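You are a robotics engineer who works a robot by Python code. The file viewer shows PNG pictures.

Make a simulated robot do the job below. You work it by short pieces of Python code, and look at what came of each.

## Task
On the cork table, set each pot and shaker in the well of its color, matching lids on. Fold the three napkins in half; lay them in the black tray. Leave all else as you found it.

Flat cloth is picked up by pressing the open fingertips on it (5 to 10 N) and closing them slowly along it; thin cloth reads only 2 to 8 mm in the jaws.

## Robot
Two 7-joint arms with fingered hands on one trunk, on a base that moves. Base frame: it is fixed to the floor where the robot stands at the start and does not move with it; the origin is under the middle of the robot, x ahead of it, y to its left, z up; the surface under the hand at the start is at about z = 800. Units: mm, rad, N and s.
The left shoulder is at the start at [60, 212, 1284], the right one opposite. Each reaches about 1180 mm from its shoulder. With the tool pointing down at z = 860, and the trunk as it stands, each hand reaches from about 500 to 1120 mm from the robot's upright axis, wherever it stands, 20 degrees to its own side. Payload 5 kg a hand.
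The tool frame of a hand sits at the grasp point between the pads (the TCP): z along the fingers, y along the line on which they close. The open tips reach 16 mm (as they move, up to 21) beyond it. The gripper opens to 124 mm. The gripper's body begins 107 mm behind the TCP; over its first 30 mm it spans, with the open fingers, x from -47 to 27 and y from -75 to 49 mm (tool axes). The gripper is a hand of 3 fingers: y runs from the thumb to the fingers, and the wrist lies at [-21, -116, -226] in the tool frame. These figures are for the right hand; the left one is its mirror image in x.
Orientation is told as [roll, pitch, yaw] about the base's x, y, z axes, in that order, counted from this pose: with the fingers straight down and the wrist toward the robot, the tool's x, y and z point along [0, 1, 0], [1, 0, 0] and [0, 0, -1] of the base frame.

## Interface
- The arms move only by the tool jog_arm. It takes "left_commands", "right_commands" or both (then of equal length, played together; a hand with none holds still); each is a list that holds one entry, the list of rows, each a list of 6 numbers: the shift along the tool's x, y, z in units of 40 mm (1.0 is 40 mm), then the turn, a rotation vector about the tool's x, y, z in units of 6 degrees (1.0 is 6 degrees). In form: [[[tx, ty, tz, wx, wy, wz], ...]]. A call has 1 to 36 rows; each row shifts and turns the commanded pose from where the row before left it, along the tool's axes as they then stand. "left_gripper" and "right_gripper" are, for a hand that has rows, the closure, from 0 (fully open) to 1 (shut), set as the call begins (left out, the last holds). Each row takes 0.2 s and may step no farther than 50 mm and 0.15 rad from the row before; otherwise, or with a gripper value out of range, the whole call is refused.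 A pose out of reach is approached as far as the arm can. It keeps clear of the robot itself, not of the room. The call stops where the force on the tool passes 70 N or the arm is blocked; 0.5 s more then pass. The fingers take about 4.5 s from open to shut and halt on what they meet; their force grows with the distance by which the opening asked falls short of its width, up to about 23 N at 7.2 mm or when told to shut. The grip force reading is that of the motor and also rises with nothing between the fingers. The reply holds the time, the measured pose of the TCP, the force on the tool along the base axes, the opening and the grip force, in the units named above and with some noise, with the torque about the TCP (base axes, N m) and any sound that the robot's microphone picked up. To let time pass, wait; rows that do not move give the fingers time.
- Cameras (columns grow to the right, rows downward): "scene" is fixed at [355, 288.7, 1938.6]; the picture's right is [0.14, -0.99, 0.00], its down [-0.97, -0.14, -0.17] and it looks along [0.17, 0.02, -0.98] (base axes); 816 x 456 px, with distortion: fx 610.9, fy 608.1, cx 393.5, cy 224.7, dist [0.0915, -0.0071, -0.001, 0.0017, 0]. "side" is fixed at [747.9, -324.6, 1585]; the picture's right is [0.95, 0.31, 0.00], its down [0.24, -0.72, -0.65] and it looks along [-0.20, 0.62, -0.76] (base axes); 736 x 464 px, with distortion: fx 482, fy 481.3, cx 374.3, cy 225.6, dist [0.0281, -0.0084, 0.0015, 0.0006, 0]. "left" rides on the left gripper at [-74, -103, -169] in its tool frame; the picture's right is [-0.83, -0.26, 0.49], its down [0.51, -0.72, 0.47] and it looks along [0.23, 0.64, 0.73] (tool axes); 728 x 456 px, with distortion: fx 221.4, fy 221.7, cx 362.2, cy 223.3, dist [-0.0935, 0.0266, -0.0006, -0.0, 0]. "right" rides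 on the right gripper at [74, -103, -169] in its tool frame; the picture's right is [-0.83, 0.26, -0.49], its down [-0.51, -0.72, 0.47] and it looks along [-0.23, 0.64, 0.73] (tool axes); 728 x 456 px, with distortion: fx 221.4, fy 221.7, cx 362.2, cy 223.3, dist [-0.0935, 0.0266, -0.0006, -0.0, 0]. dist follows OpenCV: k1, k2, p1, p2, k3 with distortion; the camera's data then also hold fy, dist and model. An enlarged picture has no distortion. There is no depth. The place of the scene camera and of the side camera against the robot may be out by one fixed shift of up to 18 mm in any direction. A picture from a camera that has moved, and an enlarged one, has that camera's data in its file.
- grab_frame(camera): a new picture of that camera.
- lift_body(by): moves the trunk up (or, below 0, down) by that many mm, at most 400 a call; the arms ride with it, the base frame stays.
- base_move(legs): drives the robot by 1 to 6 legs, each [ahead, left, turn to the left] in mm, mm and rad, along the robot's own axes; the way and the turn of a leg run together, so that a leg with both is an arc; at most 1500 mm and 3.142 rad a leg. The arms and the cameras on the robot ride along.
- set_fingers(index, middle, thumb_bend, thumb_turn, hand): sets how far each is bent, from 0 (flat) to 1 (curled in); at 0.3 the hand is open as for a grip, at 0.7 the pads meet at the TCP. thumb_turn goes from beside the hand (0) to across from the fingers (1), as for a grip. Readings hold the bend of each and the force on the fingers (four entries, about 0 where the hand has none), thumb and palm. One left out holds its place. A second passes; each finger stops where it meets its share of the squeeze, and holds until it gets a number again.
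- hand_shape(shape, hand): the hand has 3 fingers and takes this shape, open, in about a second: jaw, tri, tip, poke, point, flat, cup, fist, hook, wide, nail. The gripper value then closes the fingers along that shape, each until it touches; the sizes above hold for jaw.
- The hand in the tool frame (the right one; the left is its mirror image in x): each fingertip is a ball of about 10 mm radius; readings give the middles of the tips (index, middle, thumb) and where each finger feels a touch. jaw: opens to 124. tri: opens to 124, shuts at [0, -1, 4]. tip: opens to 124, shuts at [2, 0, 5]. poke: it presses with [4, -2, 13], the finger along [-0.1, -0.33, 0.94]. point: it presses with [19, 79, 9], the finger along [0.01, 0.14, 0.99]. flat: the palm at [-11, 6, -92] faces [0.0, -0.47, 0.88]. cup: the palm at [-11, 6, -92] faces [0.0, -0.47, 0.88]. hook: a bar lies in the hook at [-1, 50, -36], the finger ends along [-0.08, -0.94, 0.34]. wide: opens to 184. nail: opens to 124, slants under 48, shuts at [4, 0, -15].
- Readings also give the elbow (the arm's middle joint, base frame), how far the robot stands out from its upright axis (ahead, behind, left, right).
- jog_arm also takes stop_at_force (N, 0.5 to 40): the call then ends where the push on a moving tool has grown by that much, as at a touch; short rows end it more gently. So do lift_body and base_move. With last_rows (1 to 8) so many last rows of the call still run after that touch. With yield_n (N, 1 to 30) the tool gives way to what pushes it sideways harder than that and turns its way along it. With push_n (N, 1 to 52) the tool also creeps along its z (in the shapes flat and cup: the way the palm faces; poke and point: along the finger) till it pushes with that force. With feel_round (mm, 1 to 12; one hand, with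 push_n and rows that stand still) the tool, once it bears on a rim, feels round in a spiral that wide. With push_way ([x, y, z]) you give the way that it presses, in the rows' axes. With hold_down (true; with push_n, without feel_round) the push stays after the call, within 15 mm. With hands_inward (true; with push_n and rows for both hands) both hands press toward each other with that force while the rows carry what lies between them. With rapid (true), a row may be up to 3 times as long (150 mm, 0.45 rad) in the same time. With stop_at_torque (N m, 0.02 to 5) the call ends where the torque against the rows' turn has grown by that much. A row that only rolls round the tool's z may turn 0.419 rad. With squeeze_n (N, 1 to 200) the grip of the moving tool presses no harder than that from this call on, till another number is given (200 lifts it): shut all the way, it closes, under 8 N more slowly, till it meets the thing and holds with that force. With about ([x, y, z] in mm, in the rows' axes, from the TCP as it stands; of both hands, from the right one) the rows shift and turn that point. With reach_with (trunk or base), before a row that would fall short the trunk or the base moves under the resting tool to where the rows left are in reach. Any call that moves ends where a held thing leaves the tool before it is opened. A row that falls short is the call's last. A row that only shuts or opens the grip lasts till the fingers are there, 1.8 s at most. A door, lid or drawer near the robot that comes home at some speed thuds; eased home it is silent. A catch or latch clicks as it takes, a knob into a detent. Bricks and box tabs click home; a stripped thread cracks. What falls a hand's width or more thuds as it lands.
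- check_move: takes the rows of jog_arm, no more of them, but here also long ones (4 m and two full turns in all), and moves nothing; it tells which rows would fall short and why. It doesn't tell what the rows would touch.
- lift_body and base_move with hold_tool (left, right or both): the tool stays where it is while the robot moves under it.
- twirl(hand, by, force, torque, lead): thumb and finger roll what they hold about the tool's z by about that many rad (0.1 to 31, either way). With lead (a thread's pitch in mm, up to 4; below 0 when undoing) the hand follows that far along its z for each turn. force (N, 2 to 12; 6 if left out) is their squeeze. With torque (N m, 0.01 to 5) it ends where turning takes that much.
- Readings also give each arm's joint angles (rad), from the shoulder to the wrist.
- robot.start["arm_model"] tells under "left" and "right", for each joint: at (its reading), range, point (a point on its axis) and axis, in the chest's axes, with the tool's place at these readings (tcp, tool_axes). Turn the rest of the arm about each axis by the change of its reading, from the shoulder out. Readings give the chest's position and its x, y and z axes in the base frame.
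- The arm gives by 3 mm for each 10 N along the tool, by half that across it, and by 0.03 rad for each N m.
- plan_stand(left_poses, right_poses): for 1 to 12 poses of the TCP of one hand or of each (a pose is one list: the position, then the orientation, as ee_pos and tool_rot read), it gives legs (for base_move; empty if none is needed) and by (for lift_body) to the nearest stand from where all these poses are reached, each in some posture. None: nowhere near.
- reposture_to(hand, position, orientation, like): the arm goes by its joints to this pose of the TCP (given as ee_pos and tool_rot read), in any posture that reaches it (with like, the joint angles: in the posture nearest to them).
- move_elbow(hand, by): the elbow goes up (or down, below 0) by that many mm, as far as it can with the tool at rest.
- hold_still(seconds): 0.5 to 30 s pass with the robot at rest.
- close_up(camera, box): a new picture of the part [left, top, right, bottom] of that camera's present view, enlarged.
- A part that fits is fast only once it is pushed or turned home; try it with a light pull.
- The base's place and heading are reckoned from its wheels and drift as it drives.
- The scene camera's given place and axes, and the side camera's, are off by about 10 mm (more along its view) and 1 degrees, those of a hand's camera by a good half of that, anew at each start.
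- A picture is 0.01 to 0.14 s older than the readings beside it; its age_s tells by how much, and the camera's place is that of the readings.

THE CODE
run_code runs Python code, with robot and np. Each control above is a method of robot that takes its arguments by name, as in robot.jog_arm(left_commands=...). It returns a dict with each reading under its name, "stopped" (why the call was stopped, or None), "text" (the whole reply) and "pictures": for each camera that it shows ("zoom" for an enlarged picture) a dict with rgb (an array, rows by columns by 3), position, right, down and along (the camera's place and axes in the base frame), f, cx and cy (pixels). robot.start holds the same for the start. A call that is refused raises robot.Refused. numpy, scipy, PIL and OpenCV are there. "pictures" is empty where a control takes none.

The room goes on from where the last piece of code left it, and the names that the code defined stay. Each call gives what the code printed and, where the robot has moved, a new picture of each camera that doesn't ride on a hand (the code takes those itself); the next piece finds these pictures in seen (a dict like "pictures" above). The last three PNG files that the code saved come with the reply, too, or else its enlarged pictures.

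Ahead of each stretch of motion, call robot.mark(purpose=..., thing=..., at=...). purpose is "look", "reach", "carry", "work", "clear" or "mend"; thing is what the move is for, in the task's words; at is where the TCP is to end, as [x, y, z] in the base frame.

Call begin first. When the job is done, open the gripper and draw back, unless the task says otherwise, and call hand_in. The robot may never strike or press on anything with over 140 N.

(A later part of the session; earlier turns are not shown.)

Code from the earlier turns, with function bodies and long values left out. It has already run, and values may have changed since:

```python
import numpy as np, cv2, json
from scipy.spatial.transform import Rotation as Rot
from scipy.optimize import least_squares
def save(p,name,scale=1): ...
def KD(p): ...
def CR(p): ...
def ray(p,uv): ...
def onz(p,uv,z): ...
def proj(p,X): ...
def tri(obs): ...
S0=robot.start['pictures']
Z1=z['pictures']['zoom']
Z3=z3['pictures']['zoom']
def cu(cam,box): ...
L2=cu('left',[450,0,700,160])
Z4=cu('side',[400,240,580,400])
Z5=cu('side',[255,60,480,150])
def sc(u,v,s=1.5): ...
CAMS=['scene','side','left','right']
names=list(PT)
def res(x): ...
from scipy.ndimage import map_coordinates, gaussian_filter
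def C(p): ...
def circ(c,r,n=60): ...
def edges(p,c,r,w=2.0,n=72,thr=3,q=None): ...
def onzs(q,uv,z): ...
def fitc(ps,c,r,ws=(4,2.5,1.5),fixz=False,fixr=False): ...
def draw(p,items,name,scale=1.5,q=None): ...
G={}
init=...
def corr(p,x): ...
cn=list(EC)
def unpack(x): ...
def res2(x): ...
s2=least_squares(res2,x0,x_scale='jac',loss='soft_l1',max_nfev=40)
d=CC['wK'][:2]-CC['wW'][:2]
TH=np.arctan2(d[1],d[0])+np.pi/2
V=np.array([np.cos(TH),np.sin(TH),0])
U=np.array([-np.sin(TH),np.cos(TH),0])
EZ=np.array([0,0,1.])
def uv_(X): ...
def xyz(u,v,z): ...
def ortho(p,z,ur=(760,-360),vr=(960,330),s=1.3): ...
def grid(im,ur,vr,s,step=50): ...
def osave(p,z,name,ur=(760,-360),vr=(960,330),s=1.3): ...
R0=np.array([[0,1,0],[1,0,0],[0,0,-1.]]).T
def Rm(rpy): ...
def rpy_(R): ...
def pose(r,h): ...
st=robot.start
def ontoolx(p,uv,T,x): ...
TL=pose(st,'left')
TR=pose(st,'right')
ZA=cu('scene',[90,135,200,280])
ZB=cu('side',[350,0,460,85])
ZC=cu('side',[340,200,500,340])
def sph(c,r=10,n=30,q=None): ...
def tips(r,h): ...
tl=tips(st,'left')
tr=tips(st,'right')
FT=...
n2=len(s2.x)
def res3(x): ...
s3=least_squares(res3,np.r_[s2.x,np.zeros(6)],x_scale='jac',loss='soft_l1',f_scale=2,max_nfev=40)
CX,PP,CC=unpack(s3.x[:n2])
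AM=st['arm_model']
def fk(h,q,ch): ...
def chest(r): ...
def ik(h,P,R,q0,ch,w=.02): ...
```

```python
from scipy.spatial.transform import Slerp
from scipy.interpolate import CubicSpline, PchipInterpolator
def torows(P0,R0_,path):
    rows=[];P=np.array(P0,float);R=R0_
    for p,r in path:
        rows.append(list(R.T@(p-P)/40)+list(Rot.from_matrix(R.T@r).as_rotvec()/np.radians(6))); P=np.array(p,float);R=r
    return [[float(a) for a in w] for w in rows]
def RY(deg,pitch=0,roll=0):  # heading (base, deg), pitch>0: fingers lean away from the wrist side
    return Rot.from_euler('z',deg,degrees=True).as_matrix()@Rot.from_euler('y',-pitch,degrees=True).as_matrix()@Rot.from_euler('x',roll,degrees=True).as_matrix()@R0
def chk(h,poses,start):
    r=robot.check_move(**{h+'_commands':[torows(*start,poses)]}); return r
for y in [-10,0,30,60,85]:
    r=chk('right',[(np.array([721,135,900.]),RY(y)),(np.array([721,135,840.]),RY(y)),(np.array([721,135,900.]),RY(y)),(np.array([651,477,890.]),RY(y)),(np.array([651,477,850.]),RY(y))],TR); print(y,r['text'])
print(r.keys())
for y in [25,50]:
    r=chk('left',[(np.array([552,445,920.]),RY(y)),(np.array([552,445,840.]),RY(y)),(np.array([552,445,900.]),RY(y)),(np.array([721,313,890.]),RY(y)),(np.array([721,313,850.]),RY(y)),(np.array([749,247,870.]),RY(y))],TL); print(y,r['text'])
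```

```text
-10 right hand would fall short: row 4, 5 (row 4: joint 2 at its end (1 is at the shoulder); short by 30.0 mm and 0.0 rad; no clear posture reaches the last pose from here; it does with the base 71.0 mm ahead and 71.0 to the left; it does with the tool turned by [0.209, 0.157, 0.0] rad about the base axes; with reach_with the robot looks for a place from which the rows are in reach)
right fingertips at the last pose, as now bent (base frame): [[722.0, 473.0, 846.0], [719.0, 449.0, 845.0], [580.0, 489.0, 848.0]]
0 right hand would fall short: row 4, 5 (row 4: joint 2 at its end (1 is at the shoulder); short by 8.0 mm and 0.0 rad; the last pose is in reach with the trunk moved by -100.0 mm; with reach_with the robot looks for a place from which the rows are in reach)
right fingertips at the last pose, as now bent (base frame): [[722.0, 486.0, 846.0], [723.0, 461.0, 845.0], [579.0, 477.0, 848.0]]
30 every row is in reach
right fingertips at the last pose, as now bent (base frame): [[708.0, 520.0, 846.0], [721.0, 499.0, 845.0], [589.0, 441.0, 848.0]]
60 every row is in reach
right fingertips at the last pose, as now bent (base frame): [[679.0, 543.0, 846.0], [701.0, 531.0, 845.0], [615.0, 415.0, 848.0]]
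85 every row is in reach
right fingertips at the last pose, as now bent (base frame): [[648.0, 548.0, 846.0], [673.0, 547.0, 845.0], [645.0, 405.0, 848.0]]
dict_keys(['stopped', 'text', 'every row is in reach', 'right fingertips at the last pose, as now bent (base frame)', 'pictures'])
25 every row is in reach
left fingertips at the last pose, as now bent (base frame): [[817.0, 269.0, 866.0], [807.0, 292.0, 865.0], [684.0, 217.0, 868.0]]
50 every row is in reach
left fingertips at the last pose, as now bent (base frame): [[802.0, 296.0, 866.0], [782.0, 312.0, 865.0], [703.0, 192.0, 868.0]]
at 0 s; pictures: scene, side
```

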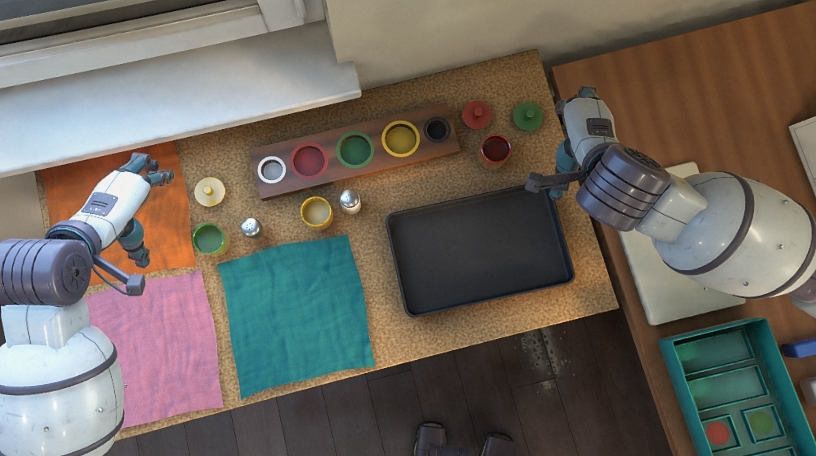

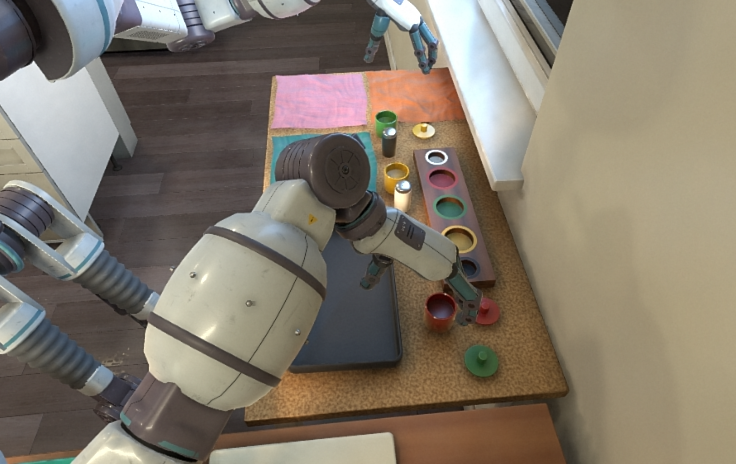

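```python
THD=np.degrees(TH)
def RT(rel,pitch=0,roll=0): return RY(THD+rel,pitch,roll)
CMD={'left':(TL[0].copy(),TL[1].copy()),'right':(TR[0].copy(),TR[1].copy())}
LAST=st; LOG=[]
def dense(start,wps,blend=30):
    P=[np.array(start[0],float)]+[np.array(w[0],float) for w in wps]; Rs=[start[1]]+[w[1] for w in wps]
    n=len(P); pts=[];par=[]
    L=[np.linalg.norm(P[i+1]-P[i]) for i in range(n-1)]
    def at(s): i=min(int(s),n-2); return P[i]+(P[i+1]-P[i])*(s-i)
    cur=0
    for i in range(1,n):
        if i<n-1:
            b=wps[i-1][2] if len(wps[i-1])>2 else blend
            a=i-min(b/max(L[i-1],1e-6),1-(cur-(i-1)),.5 if i>1 else .95); c=i+min(b/max(L[i],1e-6),.5 if i<n-2 else .95)
        else: a=c=i
        for s in np.linspace(cur,a,40): pts.append(at(s));par.append(s)
        if i<n-1:
            for t in np.linspace(0,1,40): pts.append((1-t)**2*at(a)+2*t*(1-t)*P[i]+t*t*at(c)); par.append((1-t)**2*a+2*t*(1-t)*i+t*t*c)
        cur=c
    return np.array(pts),Slerp(np.arange(n),Rot.from_matrix(np.array(Rs)))(np.clip(par,0,n-1))
def plan(start,wps,v=200,w=.6,acc=450,blend=30,n=None):
    pts,rs=dense(start,wps,blend)
    ds=np.maximum(np.linalg.norm(np.diff(pts,axis=0),axis=1),(rs[:-1].inv()*rs[1:]).magnitude()*v/w)+1e-9
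    S=np.r_[0,np.cumsum(ds)]; D=S[-1]
    ta=min(v/acc,np.sqrt(D/acc)); vp=acc*ta; T=D/vp+ta
    if n is None: n=max(1,int(np.ceil(T/.2)))
    t=np.arange(1,n+1)/n*T
    s=np.where(t<ta,.5*acc*t*t,np.where(t>T-ta,D-.5*acc*(T-t)**2,.5*acc*ta*ta+vp*(t-ta))); s=np.clip(s,0,D)
    pp=np.c_[[np.interp(s,S,pts[:,k]) for k in range(3)]].T; rr=Slerp(S,rs)(s).as_matrix()
    return list(zip(pp,rr))
def brief(r,hs=('left','right')):
    print('t',r['t'],'stopped:',r['stopped'],[ (k,r[k]) for k in r if 'sound' in k or 'heard' in k])
    for h in hs:
        P,R=pose(r,h); e=Rot.from_matrix(R@CMD[h][1].T).as_rotvec()
        print(' ',h,'uvz',uv_(P),'err',P-CMD[h][0],np.round(e,3).tolist(),'F',r[h+'_wrist_force'],'w',r[h+'_grip_width'],'gf',r[h+'_gripper_force'],r[h+'_finger forces'],'elbow',uv_(r[h+'_elbow']),'q',r[h+'_joint angles'])
def run(paths,grip=None,quiet=False,**kw):
    global LAST
    a={h+'_commands':[torows(*CMD[h],p)] for h,p in paths.items()}
    if grip is not None:
        for h in paths: a[h+'_gripper']=float(grip[h] if isinstance(grip,dict) else grip)
    r=robot.jog_arm(**a,**kw); LAST=r; LOG.append(r)
    for h,p in paths.items():
        CMD[h]=(np.array(p[-1][0],float),p[-1][1])
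    if not quiet: brief(r,list(paths))
    if r['stopped'] or 'push_n' in kw or 'yield_n' in kw:
        for h in paths: CMD[h]=(pose(r,h)[0],CMD[h][1] if not r['stopped'] or Rot.from_matrix(pose(r,h)[1]@CMD[h][1].T).magnitude()<.03 else pose(r,h)[1])
    return r
def go(h,wps,grip=None,v=200,w=.6,acc=450,blend=30,n=None,**kw):
    return run({h:plan(CMD[h],wps,v,w,acc,blend,n)},grip,**kw)
def gw(wd): return 1-wd/124
for n in ['pG','pY','pR']:
    p,u,_,_,ps=init[n]; c=onz(C(p),u,853.5); G[n]=fitc(ps,c,27.8,ws=(1.5,1,1),fixr=True); print(n,G[n],uv_(G[n][0]))
OX={'left':4.,'right':-4.}
def tcp_for(h,c,z,R): return np.r_[(np.array(c)[:2]-(R@[OX[h],0,0])[:2]),z]
R=RT(8); P=tcp_for('right',G['pR'][0],892,R)
robot.mark(purpose='reach',thing='red pot',at=[float(a) for a in tcp_for('right',G['pR'][0],846,R)])
r=go('right',[(P+[0,0,35],R),(P,R)],grip=gw(76),v=160,blend=50)
print(r['text']); print(r['pictures'].keys())
save(robot.grab_frame(camera='right')['pictures']['right'],'a.png',1.6)
```

```text
pG (array([475. , 625.3, 853.8]), np.float64(27.79738383692324), np.float64(0.23982915094378754), [64, 49, 64, 62]) [388.4 682.5 853.8]
pY (array([553.2, 444.6, 853.9]), np.float64(27.798086493313573), np.float64(0.20227331911582525), [72, 63, 72]) [191.5 683.4 853.9]
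pR (array([721. , 134.6, 854.1]), np.float64(27.798259802152323), np.float64(0.21948273160821863), [57, 67, 60]) [-159.5  715.9  854.1]
t 2.1 stopped: None []
  right uvz [-155.7  714.8  892.4] err [-0.4 -0.4  0.4] [0.004, 0.0, 0.001] F [0.0, -0.1, 0.1] w 76.0 gf 0.1 [0.0, 0.0, 0.0, 0.0, 0.0, 0.0] elbow [-505.3  291.9 1070. ] q [1.468, 0.365, -1.293, 1.726, 0.684, -1.227, 0.763]
t: 2.1
left_ee_pos: [484.2, 681.9, 968.8]
left_tool_rot: [-0.005, -0.002, -0.005]
left_wrist_force: [0.0, 0.1, -0.2]
left_torque: [-0.03, -0.02, -0.02]
left_grip_width: 123.5
left_gripper_force: 0.0
left_shape: jaw
left_bend: [0.3, 0.3, 0.3, 0.97]
left_finger forces: [0.0, 0.0, 0.1, 0.0, 0.0, 0.0]
left_fingertips: [[-9.3, 71.1, 4.0], [15.9, 70.9, 4.8], [-0.1, -71.6, 1.6]]
left_joint angles: [-0.026, 0.915, 0.817, 1.916, 1.173, -1.36, -0.155]
left_elbow: [-30.2, 607.0, 1027.1]
right_ee_pos: [718.5, 137.6, 892.4]
right_tool_rot: [0.004, -0.002, 0.544]
right_wrist_force: [0.0, -0.1, 0.1]
right_torque: [0.02, 0.0, 0.01]
right_grip_width: 76.0
right_gripper_force: 0.1
right_shape: jaw
right_bend: [0.46, 0.45, 0.46, 0.99]
right_finger forces: [0.0, 0.0, 0.0, 0.0, 0.0, 0.0]
right_fingertips: [[8.0, 46.6, 4.9], [-15.7, 48.1, 4.9], [-0.3, -48.2, 3.4]]
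right_joint angles: [1.468, 0.365, -1.293, 1.726, 0.684, -1.227, 0.763]
right_elbow: [467.0, -350.0, 1070.0]
right joints allow a turn about the tool's z of: [2.269, -3.491]
trunk travel left (down, up): [-474.0, 89.0]
robot x, y, heading: [4.2, -1.2, 0.002]
stands out: [810.0, 260.0, 770.0, 430.0]
chest position: [41.6, -0.2, 1291.6]
chest axes: [[0.9203, 0.0, -0.3912], [0.0001, 1.0, 0.0001], [0.3912, -0.0002, 0.9203]]
dict_keys([])
at 2 s; pictures: scene, side, a.png
```

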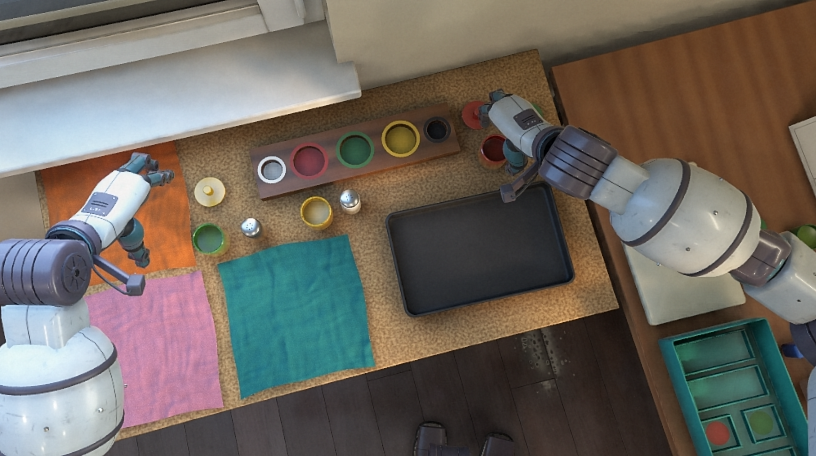

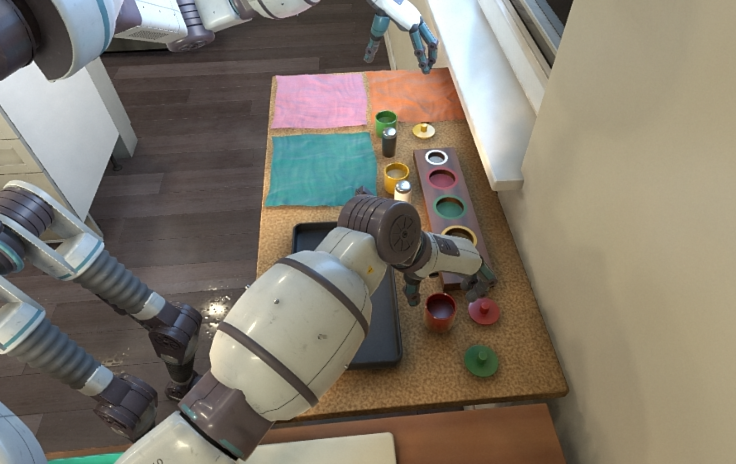

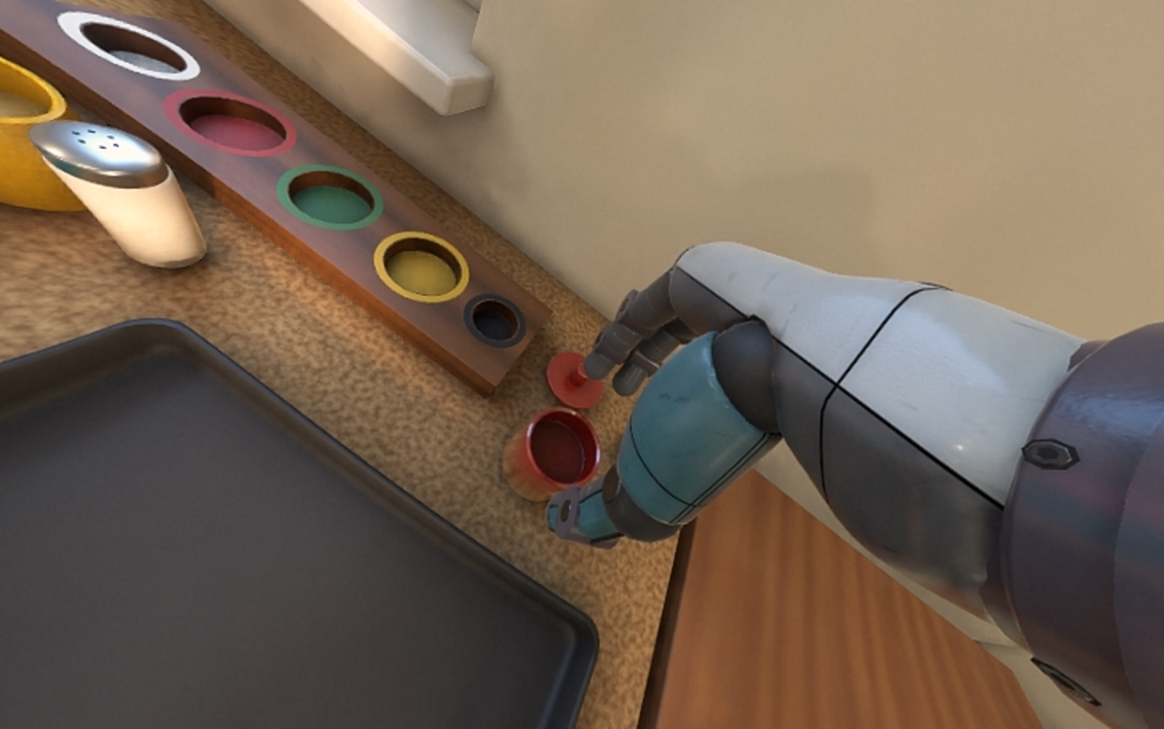

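```python
def grab(c):
    p=robot.grab_frame(camera=c)['pictures'][c]; p['cam']=c; return p
def zoom_on(cam,X,rad,full=None,mag=1.5):
    full=full or grab(cam); q=C(full); uv=proj(q,circ(X,rad*mag,24)); H,W=full['rgb'].shape[:2]
    lo=uv.min(0);hi=uv.max(0); c=(lo+hi)/2; hw=np.maximum((hi-lo)/2,[W/12,H/12])
    box=[max(0,c[0]-hw[0]),max(0,c[1]-hw[1]),min(W,c[0]+hw[0]),min(H,c[1]+hw[1])]
    p=cu(cam,box); p['cam']=cam; return p
def search(p,c,r,span=8,fixr=True):
    # coarse search of the circle's place in its own plane, by edge strength
    q=C(p); im=gaussian_filter(p['rgb'].astype(float),(1.5,1.5,0)); t=np.linspace(0,2*np.pi,60,endpoint=False); e=np.c_[np.cos(t),np.sin(t),0*t]
    best=(-1,None)
    for dx in np.arange(-span,span+.1,1.):
        for dy in np.arange(-span,span+.1,1.):
            cc=np.array(c)+[dx,dy,0]; a=proj(q,cc+e*(r-.8)); b=proj(q,cc+e*(r+.8))
            g=np.linalg.norm([map_coordinates(im[...,k],[a[:,1],a[:,0]],order=1,mode='nearest')-map_coordinates(im[...,k],[b[:,1],b[:,0]],order=1,mode='nearest') for k in range(3)],axis=0)
            sc_=np.sqrt(g).mean()
            if sc_>best[0]: best=(sc_,cc)
    return best[1]
def see(cam,c,r,full=None,span=8,fixz=False,p=None):
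    p=p or zoom_on(cam,c,r,full); c1=search(p,c,r,span); f=fitc([p],c1,r,ws=(1.6,1.2,1),fixr=not fixz,fixz=fixz); return p,f
def tile(ims,name,cols=2,s=1):
    ims=[cv2.resize(i,(int(728*s),int(456*s)),interpolation=cv2.INTER_AREA) for i in ims]
    while len(ims)%cols: ims.append(ims[0]*0)
    save(np.vstack([np.hstack(ims[i:i+cols]) for i in range(0,len(ims),cols)]),name)
def over(p,items):
    im=p['rgb'].copy()
    for P in items:
        for u in proj(C(p),P):
            if abs(u).max()<5000: cv2.circle(im,(int(round(u[0])),int(round(u[1]))),1,(0,255,255),-1)
    return im
F=grab('right'); ims=[]; VIEWS=[]
obs={}
for n in ['wK','wY','wG','wR']:
    p,f=see('right',CC[n][:3],CC[n][3],F); print(n,f,'diff',f[0]-CC[n][:3]); ims.append(over(p,[circ(f[0],f[1])])); obs[n]=(p,f)
p,f=see('right',G['pR'][0],27.8,F); print('pR',f,f[0]-G['pR'][0]); obs['pR']=(p,f)
ims.append(over(p,[circ(f[0],f[1])]+[sph(t,q=C(p)) for t in tips(r,'right')]))
VIEWS.append(('right',r,obs))
p=cu('side',[390,240,520,340]);p['cam']='side'; ims.append(over(p,[sph(t,q=C(p)) for t in tips(r,'right')]))
tile(ims,'a.png')
```

```text
wK (array([749.5, 248.4, 830.7]), np.float64(26.160820558396395), np.float64(0.046481508055295606), [72]) diff [0.8 1.4 0.1]
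wY (array([721.7, 314.2, 830.3]), np.float64(36.108730567887825), np.float64(0.04622682507978837), [72]) diff [ 0.9  1.5 -0.3]
wG (array([686.8, 396.4, 830.1]), np.float64(36.07434327728452), np.float64(0.05480735177750162), [72]) diff [ 0.9  1.6 -0.4]
wR (array([652. , 479.1, 829.6]), np.float64(36.1186120220317), np.float64(0.05162866793576626), [72]) diff [ 1.   2.2 -1. ]
pR (array([722.1, 136. , 853.7]), np.float64(27.799984592694873), np.float64(0.0498948056408004), [67]) [ 1.1  1.4 -0.3]
at 2 s; pictures: a.png
```

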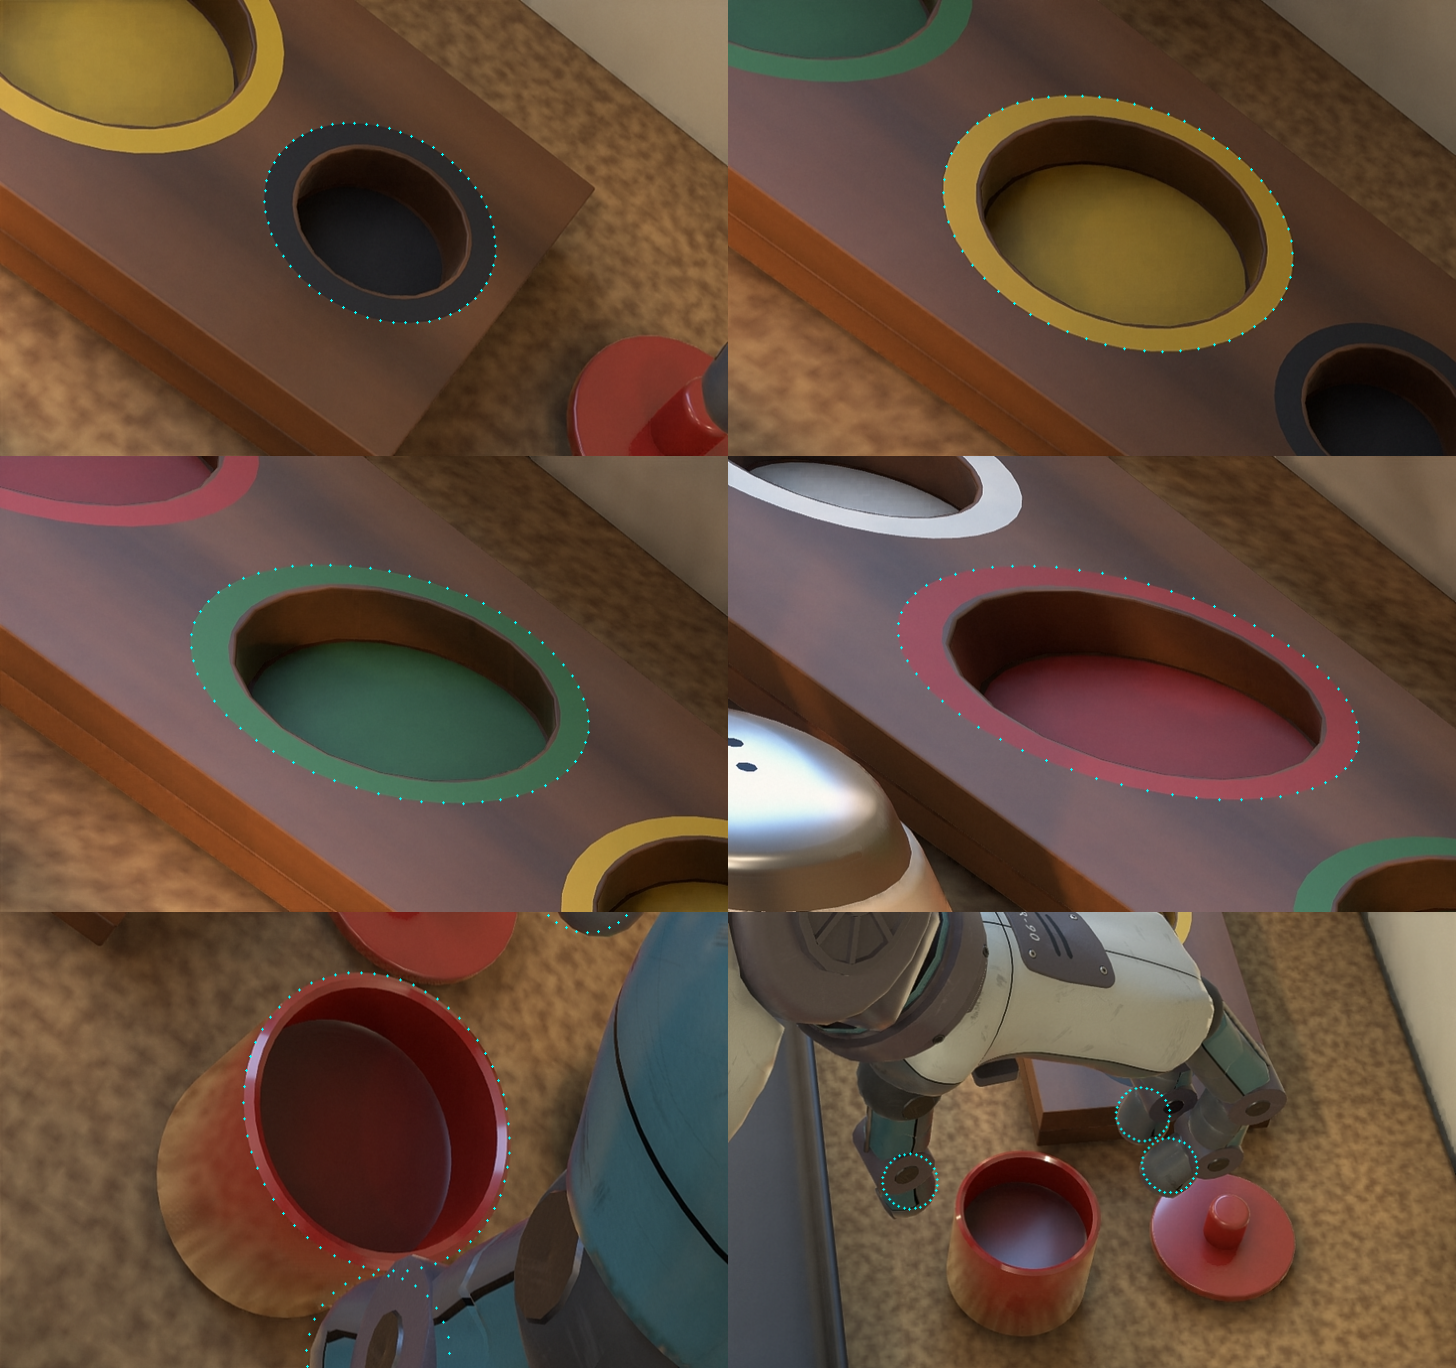

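```python
T=pose(r,'right')
for n,uv,x in [('mPIP',(1258-728,1108-912),-28),('mDIP',(1218-728,1164-912),-26),('iPIP',(1173-728,1105-912),-2)]: print(n,ontoolx(p,uv,T,x))
c=obs['pR'][1][0]; R=CMD['right'][1]; err=pose(r,'right')[0]-CMD['right'][0]
P=tcp_for('right',c,842,R)-err
r=go('right',[(np.r_[P[:2],875],R),(P,R)],v=90,acc=300,blend=12)
def hold(h,n): return [CMD[h]]*n
r=run({'right':hold('right',1)},grip=1,squeeze_n=12)
print(r['right_fingertips'],r['right_bend'],[k for k in r if 'touch' in k])
print(r['text'])
```

```text
mPIP [-28.   66.3 -46. ]
mDIP [-26.   58.8  -9.5]
iPIP [ -2.   49.7 -16. ]
t 3.5 stopped: None []
  right uvz [-154.3  717.8  842. ] err [0.2 0.3 0.4] [0.004, 0.0, 0.001] F [0.4, 0.1, 0.4] w 76.0 gf 0.1 [0.1, 0.1, 0.0, 0.0, 0.0, 0.1] elbow [-496.8  284.7 1049.1] q [1.419, 0.354, -1.325, 1.674, 0.632, -1.157, 0.763]
t 5.5 stopped: None []
  right uvz [-154.4  717.9  841.5] err [ 0.3  0.3 -0.1] [0.004, 0.0, 0.001] F [0.2, 0.0, 0.1] w 47.1 gf 11.7 [7.0, 3.3, 0.0, 0.1, 10.7, 0.0] elbow [-496.8  284.7 1049.1] q [1.419, 0.354, -1.325, 1.672, 0.632, -1.157, 0.763]
[[9.2, 32.0, 4.5], [-16.2, 31.0, 5.1], [-0.6, -35.6, 4.2]] [0.56, 0.56, 0.55, 1.0] ['right_touch']
t: 5.5
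left_ee_pos: [484.3, 682.2, 968.5]
left_tool_rot: [-0.005, -0.002, -0.005]
left_wrist_force: [0.1, 0.1, -0.1]
left_mean force: [0.03, 0.03, -0.14]
left_torque: [-0.02, 0.0, -0.02]
left_grip_width: 123.5
left_gripper_force: 0.1
left_shape: jaw
left_bend: [0.3, 0.3, 0.3, 0.97]
left_finger forces: [0.0, 0.0, 0.1, 0.1, 0.1, 0.1]
left_fingertips: [[-9.3, 71.1, 4.0], [15.9, 70.9, 4.8], [-0.1, -71.6, 1.6]]
left_joint angles: [-0.026, 0.915, 0.817, 1.916, 1.173, -1.36, -0.155]
left_elbow: [-30.2, 607.0, 1027.1]
right_ee_pos: [720.8, 140.1, 841.5]
right_tool_rot: [0.004, -0.002, 0.544]
right_wrist_force: [0.2, 0.0, 0.1]
right_mean force: [0.05, -0.01, 0.22]
right_torque: [0.02, 0.01, 0.01]
right_grip_width: 47.1
right_gripper_force: 11.7
right_shape: jaw
right_bend: [0.56, 0.56, 0.55, 1.0]
right_finger forces: [7.0, 3.3, 0.0, 0.1, 10.7, 0.0]
right_fingertips: [[9.2, 32.0, 4.5], [-16.2, 31.0, 5.1], [-0.6, -35.6, 4.2]]
right_touch: [[6.4, 24.5, 4.8], [-12.7, 24.5, 4.3], [0.8, -28.3, 2.6]]
right_joint angles: [1.419, 0.354, -1.325, 1.672, 0.632, -1.157, 0.763]
right_elbow: [457.0, -345.0, 1049.1]
right joints allow a turn about the tool's z of: [2.443, -3.316]
trunk travel left (down, up): [-474.0, 89.0]
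robot x, y, heading: [4.2, -1.2, 0.002]
stands out: [810.0, 260.0, 770.0, 430.0]
chest position: [41.8, 0.1, 1291.5]
chest axes: [[0.9202, 0.0, -0.3914], [0.0, 1.0, 0.0], [0.3914, 0.0, 0.9202]]
at 6 s; pictures: scene, side
```

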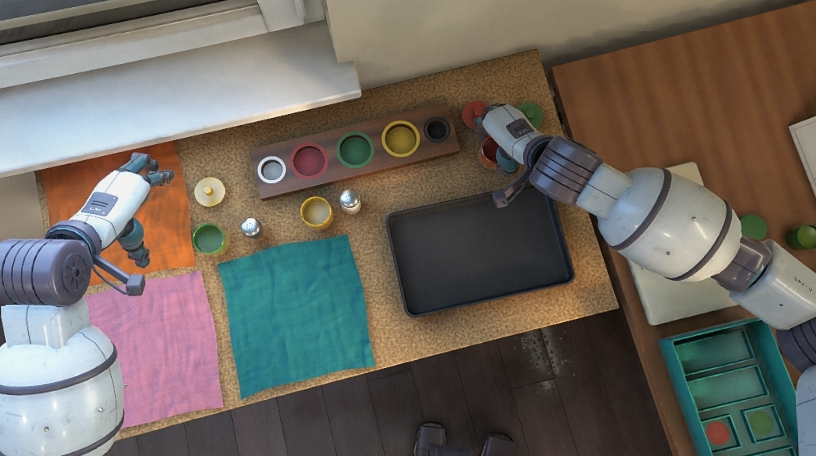

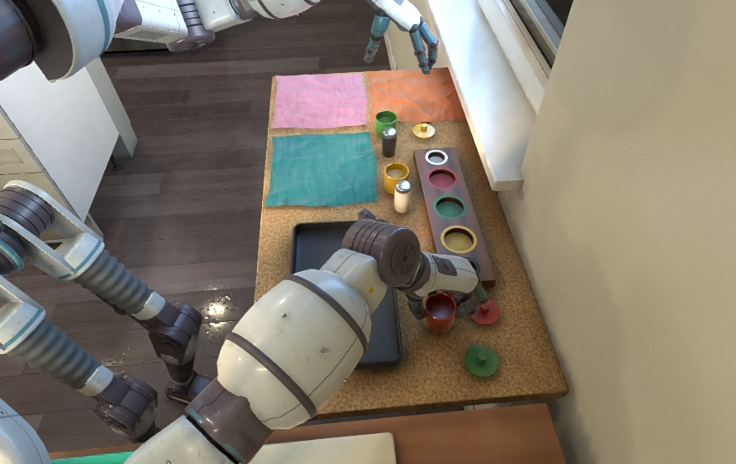

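```python
def touchc(r,h):
    t=np.array(r[h+'_touch'],float)[:,:2]; A=np.c_[2*t,np.ones(3)]; s=np.linalg.solve(A,(t**2).sum(1)); return s[:2],np.sqrt(s[2]+s[:2]@s[:2])
print(touchc(r,'right'))
T=pose(r,'right'); F=grab('right')
p,f=see('right',obs['pR'][1][0],27.8,F,span=5); print(f,'tool',T[1].T@(f[0]-T[0]))
ims=[over(p,[circ(f[0],f[1])]+[sph(t,q=C(p)) for t in tips(r,'right')])]
p2,f2=see('right',CC['wK'][:3],CC['wK'][3],F); print(f2[0]-CC['wK'][:3])
ps=cu('side',[390,250,520,340]);ps['cam']='side'; ims.append(over(ps,[sph(t,q=C(ps)) for t in tips(r,'right')]))
pc=cu('scene',[450,90,590,180]);pc['cam']='scene'; ims.append(over(pc,[sph(t,q=C(pc)) for t in tips(r,'right')]))
ims.append(F['rgb'])
tile(ims,'a.png')
```

```text
(array([-3.1, -1.2]), np.float64(27.402098931038953))
(array([722.4, 135.9, 852.5]), np.float64(27.799985744015054), np.float64(0.09069682274185453), [43]) tool [ -4.4  -0.8 -11. ]
[ 0.9  1.7 -0.1]
at 6 s; pictures: a.png
```

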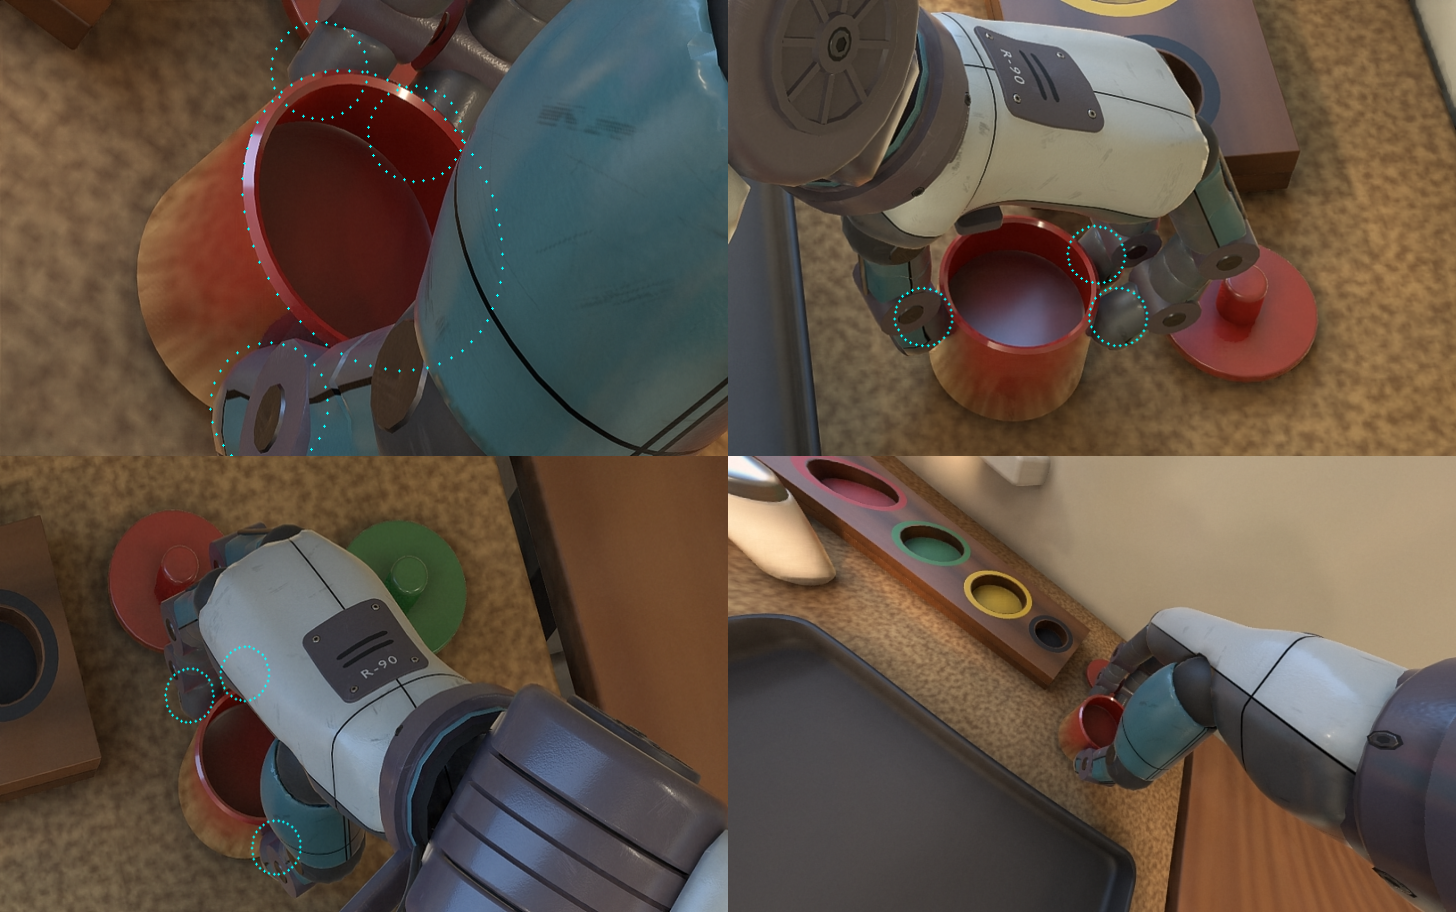

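```python
held=np.array([-4.0,-1.2,-11.8])   # pot rim centre in the tool frame, as the hand camera tells it
def tcp_held(c,z,R,held): return np.r_[np.array(c)[:2]-(R@held)[:2],z]
R=RT(68); P0=CMD['right'][0]; Ph=tcp_held(CC['wR'][:3]+[1,1.6,0],880,R,held)
wps=[(P0+[0,0,56],RT(12),35),(xyz(-10,765,900),RT(62),60),(xyz(uv_(Ph)[0]-15,775,898),R,25),(Ph,R)]
path=plan(CMD['right'],wps,v=160,w=.6,acc=300); print(len(path))
print(chk('right',path,CMD['right'])['text'])
robot.mark(purpose='carry',thing='red pot',at=[float(Ph[0]),float(Ph[1]),854.])
r=run({'right':path})
F=grab('right'); save(F,'a.png',1.6)
```

```text
18
every row is in reach
right fingertips at the last pose, as now bent (base frame): [[638.0, 511.0, 875.0], [663.0, 511.0, 875.0], [649.0, 443.0, 876.0]]
t 9.6 stopped: None []
  right uvz [186.5 784.5 881.5] err [0.2 0.1 1.5] [-0.002, -0.005, -0.003] F [-0.2, -0.1, -1.2] w 46.4 gf 12.2 [7.1, 3.2, 0.0, 0.0, 11.2, 0.1] elbow [-221.9  430.4 1142. ] q [1.639, -0.302, -1.484, 0.909, 1.485, -0.93, -0.482]
at 10 s; pictures: scene, side, a.png
```

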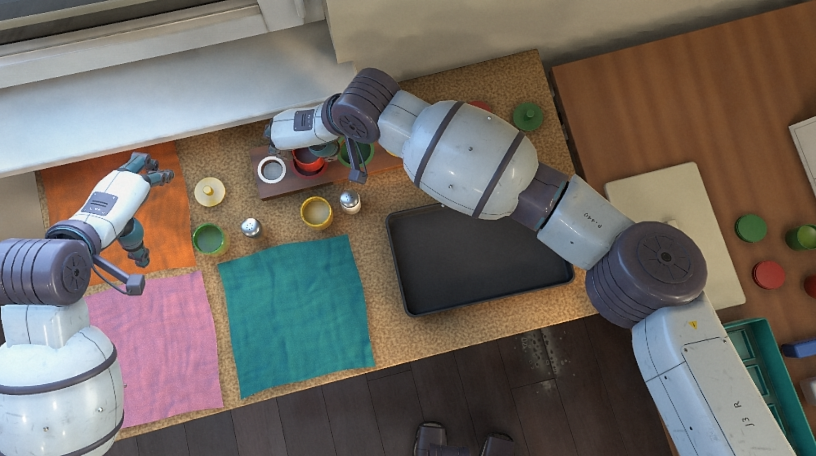

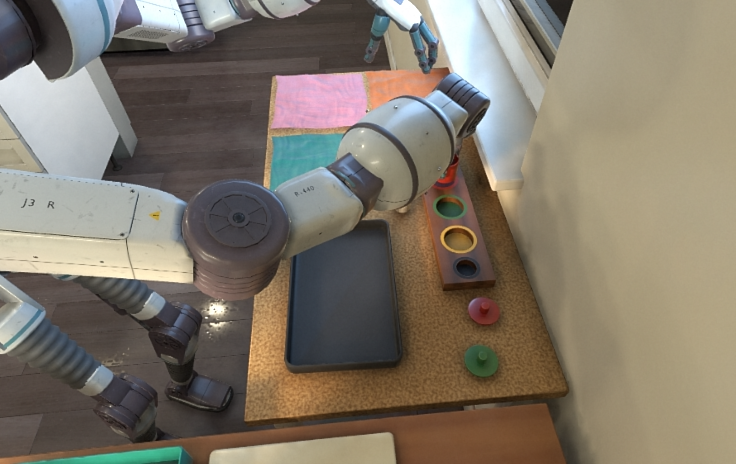

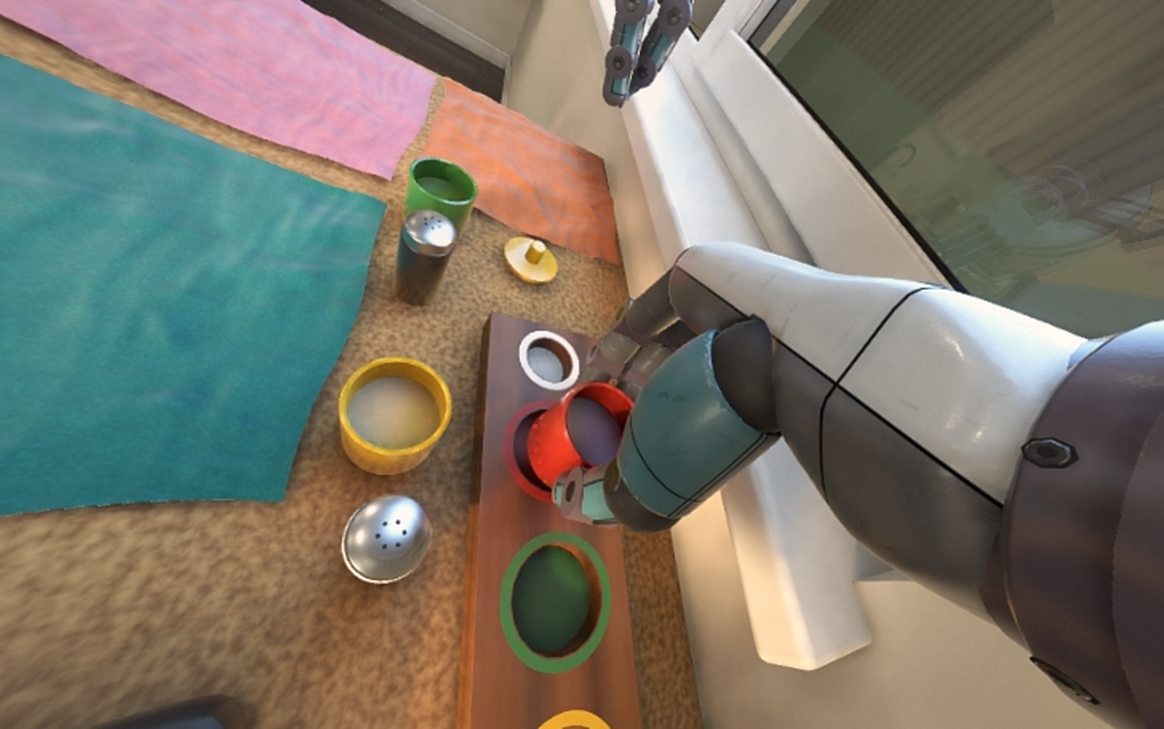

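```python
T=pose(r,'right'); ims=[]; obs={}
for n in ['wW','wG']:
    p,f=see('right',CC[n][:3],CC[n][3],F); print(n,f,'diff',f[0]-CC[n][:3]); ims.append(over(p,[circ(f[0],f[1])])); obs[n]=(p,f)
dW=obs['wW'][1][0]-CC['wW'][:3]; dG=obs['wG'][1][0]-CC['wG'][:3]
well=CC['wR'][:3]+dW*.555+dG*.445
p=zoom_on('right',well+[0,0,25],40,F,mag=1.6)
c0=T[0]+T[1]@held
f=fitc([p],search(p,c0,27.8,4),27.8,ws=(1.6,1.2,1),fixr=True); print('pot',f,'tool',T[1].T@(f[0]-T[0]))
f2=fitc([p],search(p,c0,27.8,4),27.8,ws=(1.6,1.2,1),fixr=True,fixz=True); print('pot fixz',f2,'tool',T[1].T@(f2[0]-T[0]))
print('well',well,'pot-well',uv_(f[0]-well),uv_(f2[0]-well),uv_(c0-well))
ims.append(over(p,[circ(f[0],27.8),circ(f[0]-[0,0,51],27.8),circ(well,36.1),circ(well,29.4)]))
pc=cu('scene',[240,100,380,200]);pc['cam']='scene'; ims.append(over(pc,[circ(f[0],27.8),circ(well,36.1)]))
VIEWS.append(('right',r,obs))
tile(ims,'a.png'); save(ims[2],'b.png',1.7)
```

```text
wW (array([621. , 547.9, 829.9]), np.float64(26.29582973316636), np.float64(0.007771994885224842), [72]) diff [-2.2  5.5 -0.7]
wG (array([683.9, 399.7, 831.1]), np.float64(36.07434509822599), np.float64(0.0491499864337861), [72]) diff [-2.1  4.9  0.5]
pot (array([655. , 476.5, 894.2]), np.float64(27.79998046276748), np.float64(0.19472131808656457), [36]) tool [ -6.8  -3.3 -12.7]
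pot fixz (array([655.3, 477.1, 893.3]), np.float64(27.800024731160242), np.float64(0.2071628408924191), [37]) tool [ -7.1  -2.7 -11.8]
well [648.9 482.2 830.4] pot-well [-7.6  3.4 63.8] [-7.2  3.9 62.9] [-4.6  1.6 62.9]
at 10 s; pictures: a.png, b.png
```

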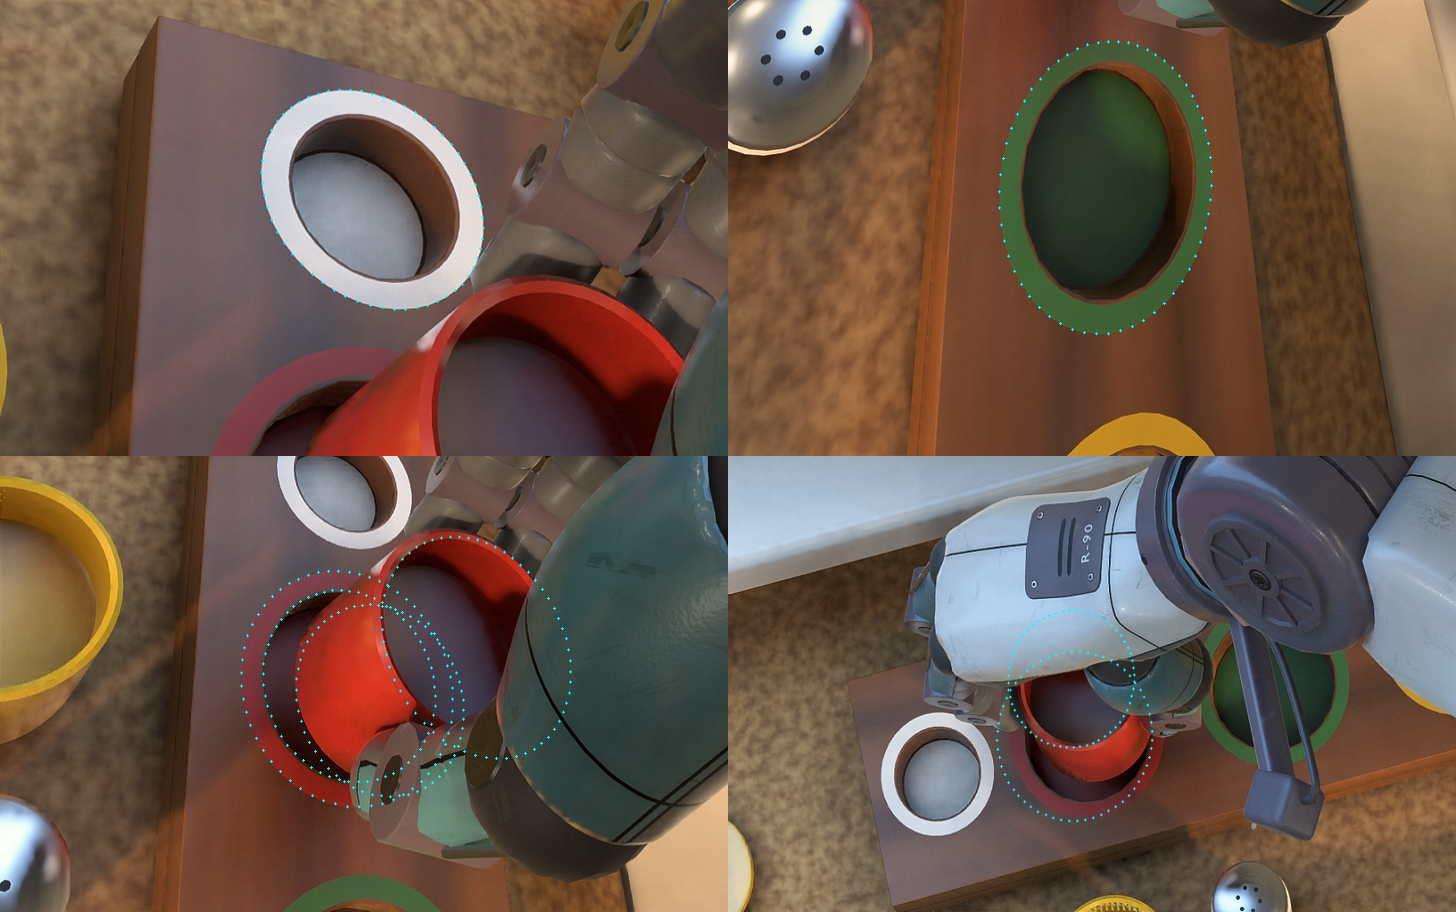

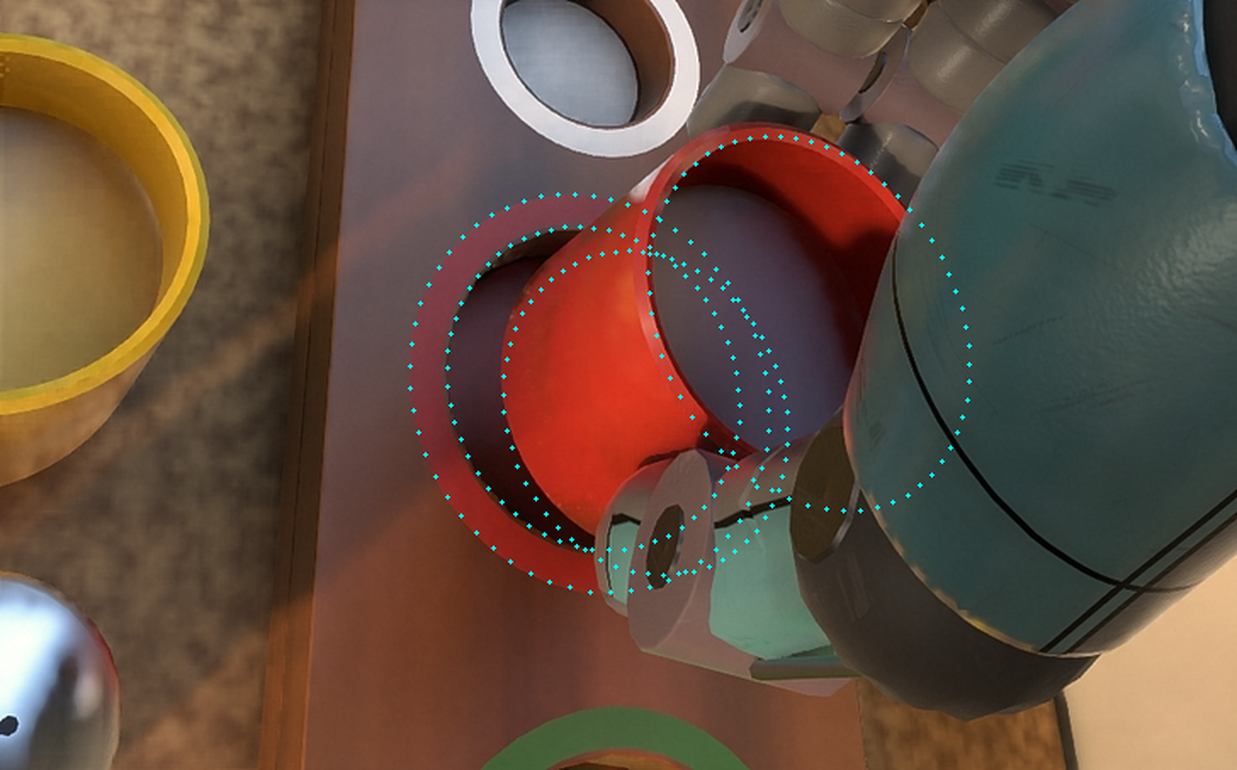

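```python
pp,ff=VIEWS[0][2]['pR']
fi=fitc([pp],ff[0],24.7,ws=(1.2,1),fixz=True); print('inner r',fi)
RIN=fi[1]
f=fitc([p],c0,RIN,ws=(1.6,1.2,1),fixr=True); print('inner',f,T[1].T@(f[0]-T[0]))
def fit_arc(p,c,r,amin,amax,w=2.5,thr=1.):
    # arc that faces the camera, from amin to amax degrees about the camera's bearing
    q=C(p); c=np.array(c,float)
    for w_ in (w,w*.6):
        E=edges(p,c,r,w_,n=144,thr=thr); X=onzs(q,E,c[2]); b=np.arctan2(*(q['position']-c)[1::-1])
        a=np.degrees((np.arctan2(X[:,1]-c[1],X[:,0]-c[0])-b+np.pi)%(2*np.pi)-np.pi); X=X[(a>amin)&(a<amax)]
        s=least_squares(lambda x:np.linalg.norm(X[:,:2]-x,axis=1)-r,c[:2],loss='cauchy',f_scale=.3); c[:2]=s.x
    return c,np.median(abs(s.fun)),len(X)
for hh in (50,51,52): print('foot at rest',hh,fit_arc(pp,ff[0]-[0,0,hh],27.8,-70,70)[0]-ff[0])
fb=fit_arc(p,c0-[0,0,51],27.8,-80,40); print('foot',fb,uv_(fb[0]-well),uv_(f[0]-well))
save(over(p,[circ(f[0],27.8),circ(fb[0],27.8)]),'b.png',1.7)
save(over(pp,[circ(ff[0],27.8),circ(ff[0]-[0,0,51],27.8)]),'a.png',1.7)
```

```text
inner r (array([722.1, 135.9, 853.7]), np.float64(24.810765578629365), np.float64(0.03961433248997359), [66])
inner (array([651.4, 477.3, 894.3]), np.float64(24.810738848173578), np.float64(0.2569925658787824), [49]) [ -3.2  -2.5 -12.7]
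foot at rest 50 [  1.2  -0.2 -50. ]
foot at rest 51 [  1.6  -0.2 -51. ]
foot at rest 52 [  2.   -0.3 -52. ]
foot (array([653.5, 479.9, 842.3]), np.float64(0.07822985658470216), 48) [-3.9  3.3 11.9] [-5.5  0.3 63.8]
at 10 s; pictures: b.png, a.png
```

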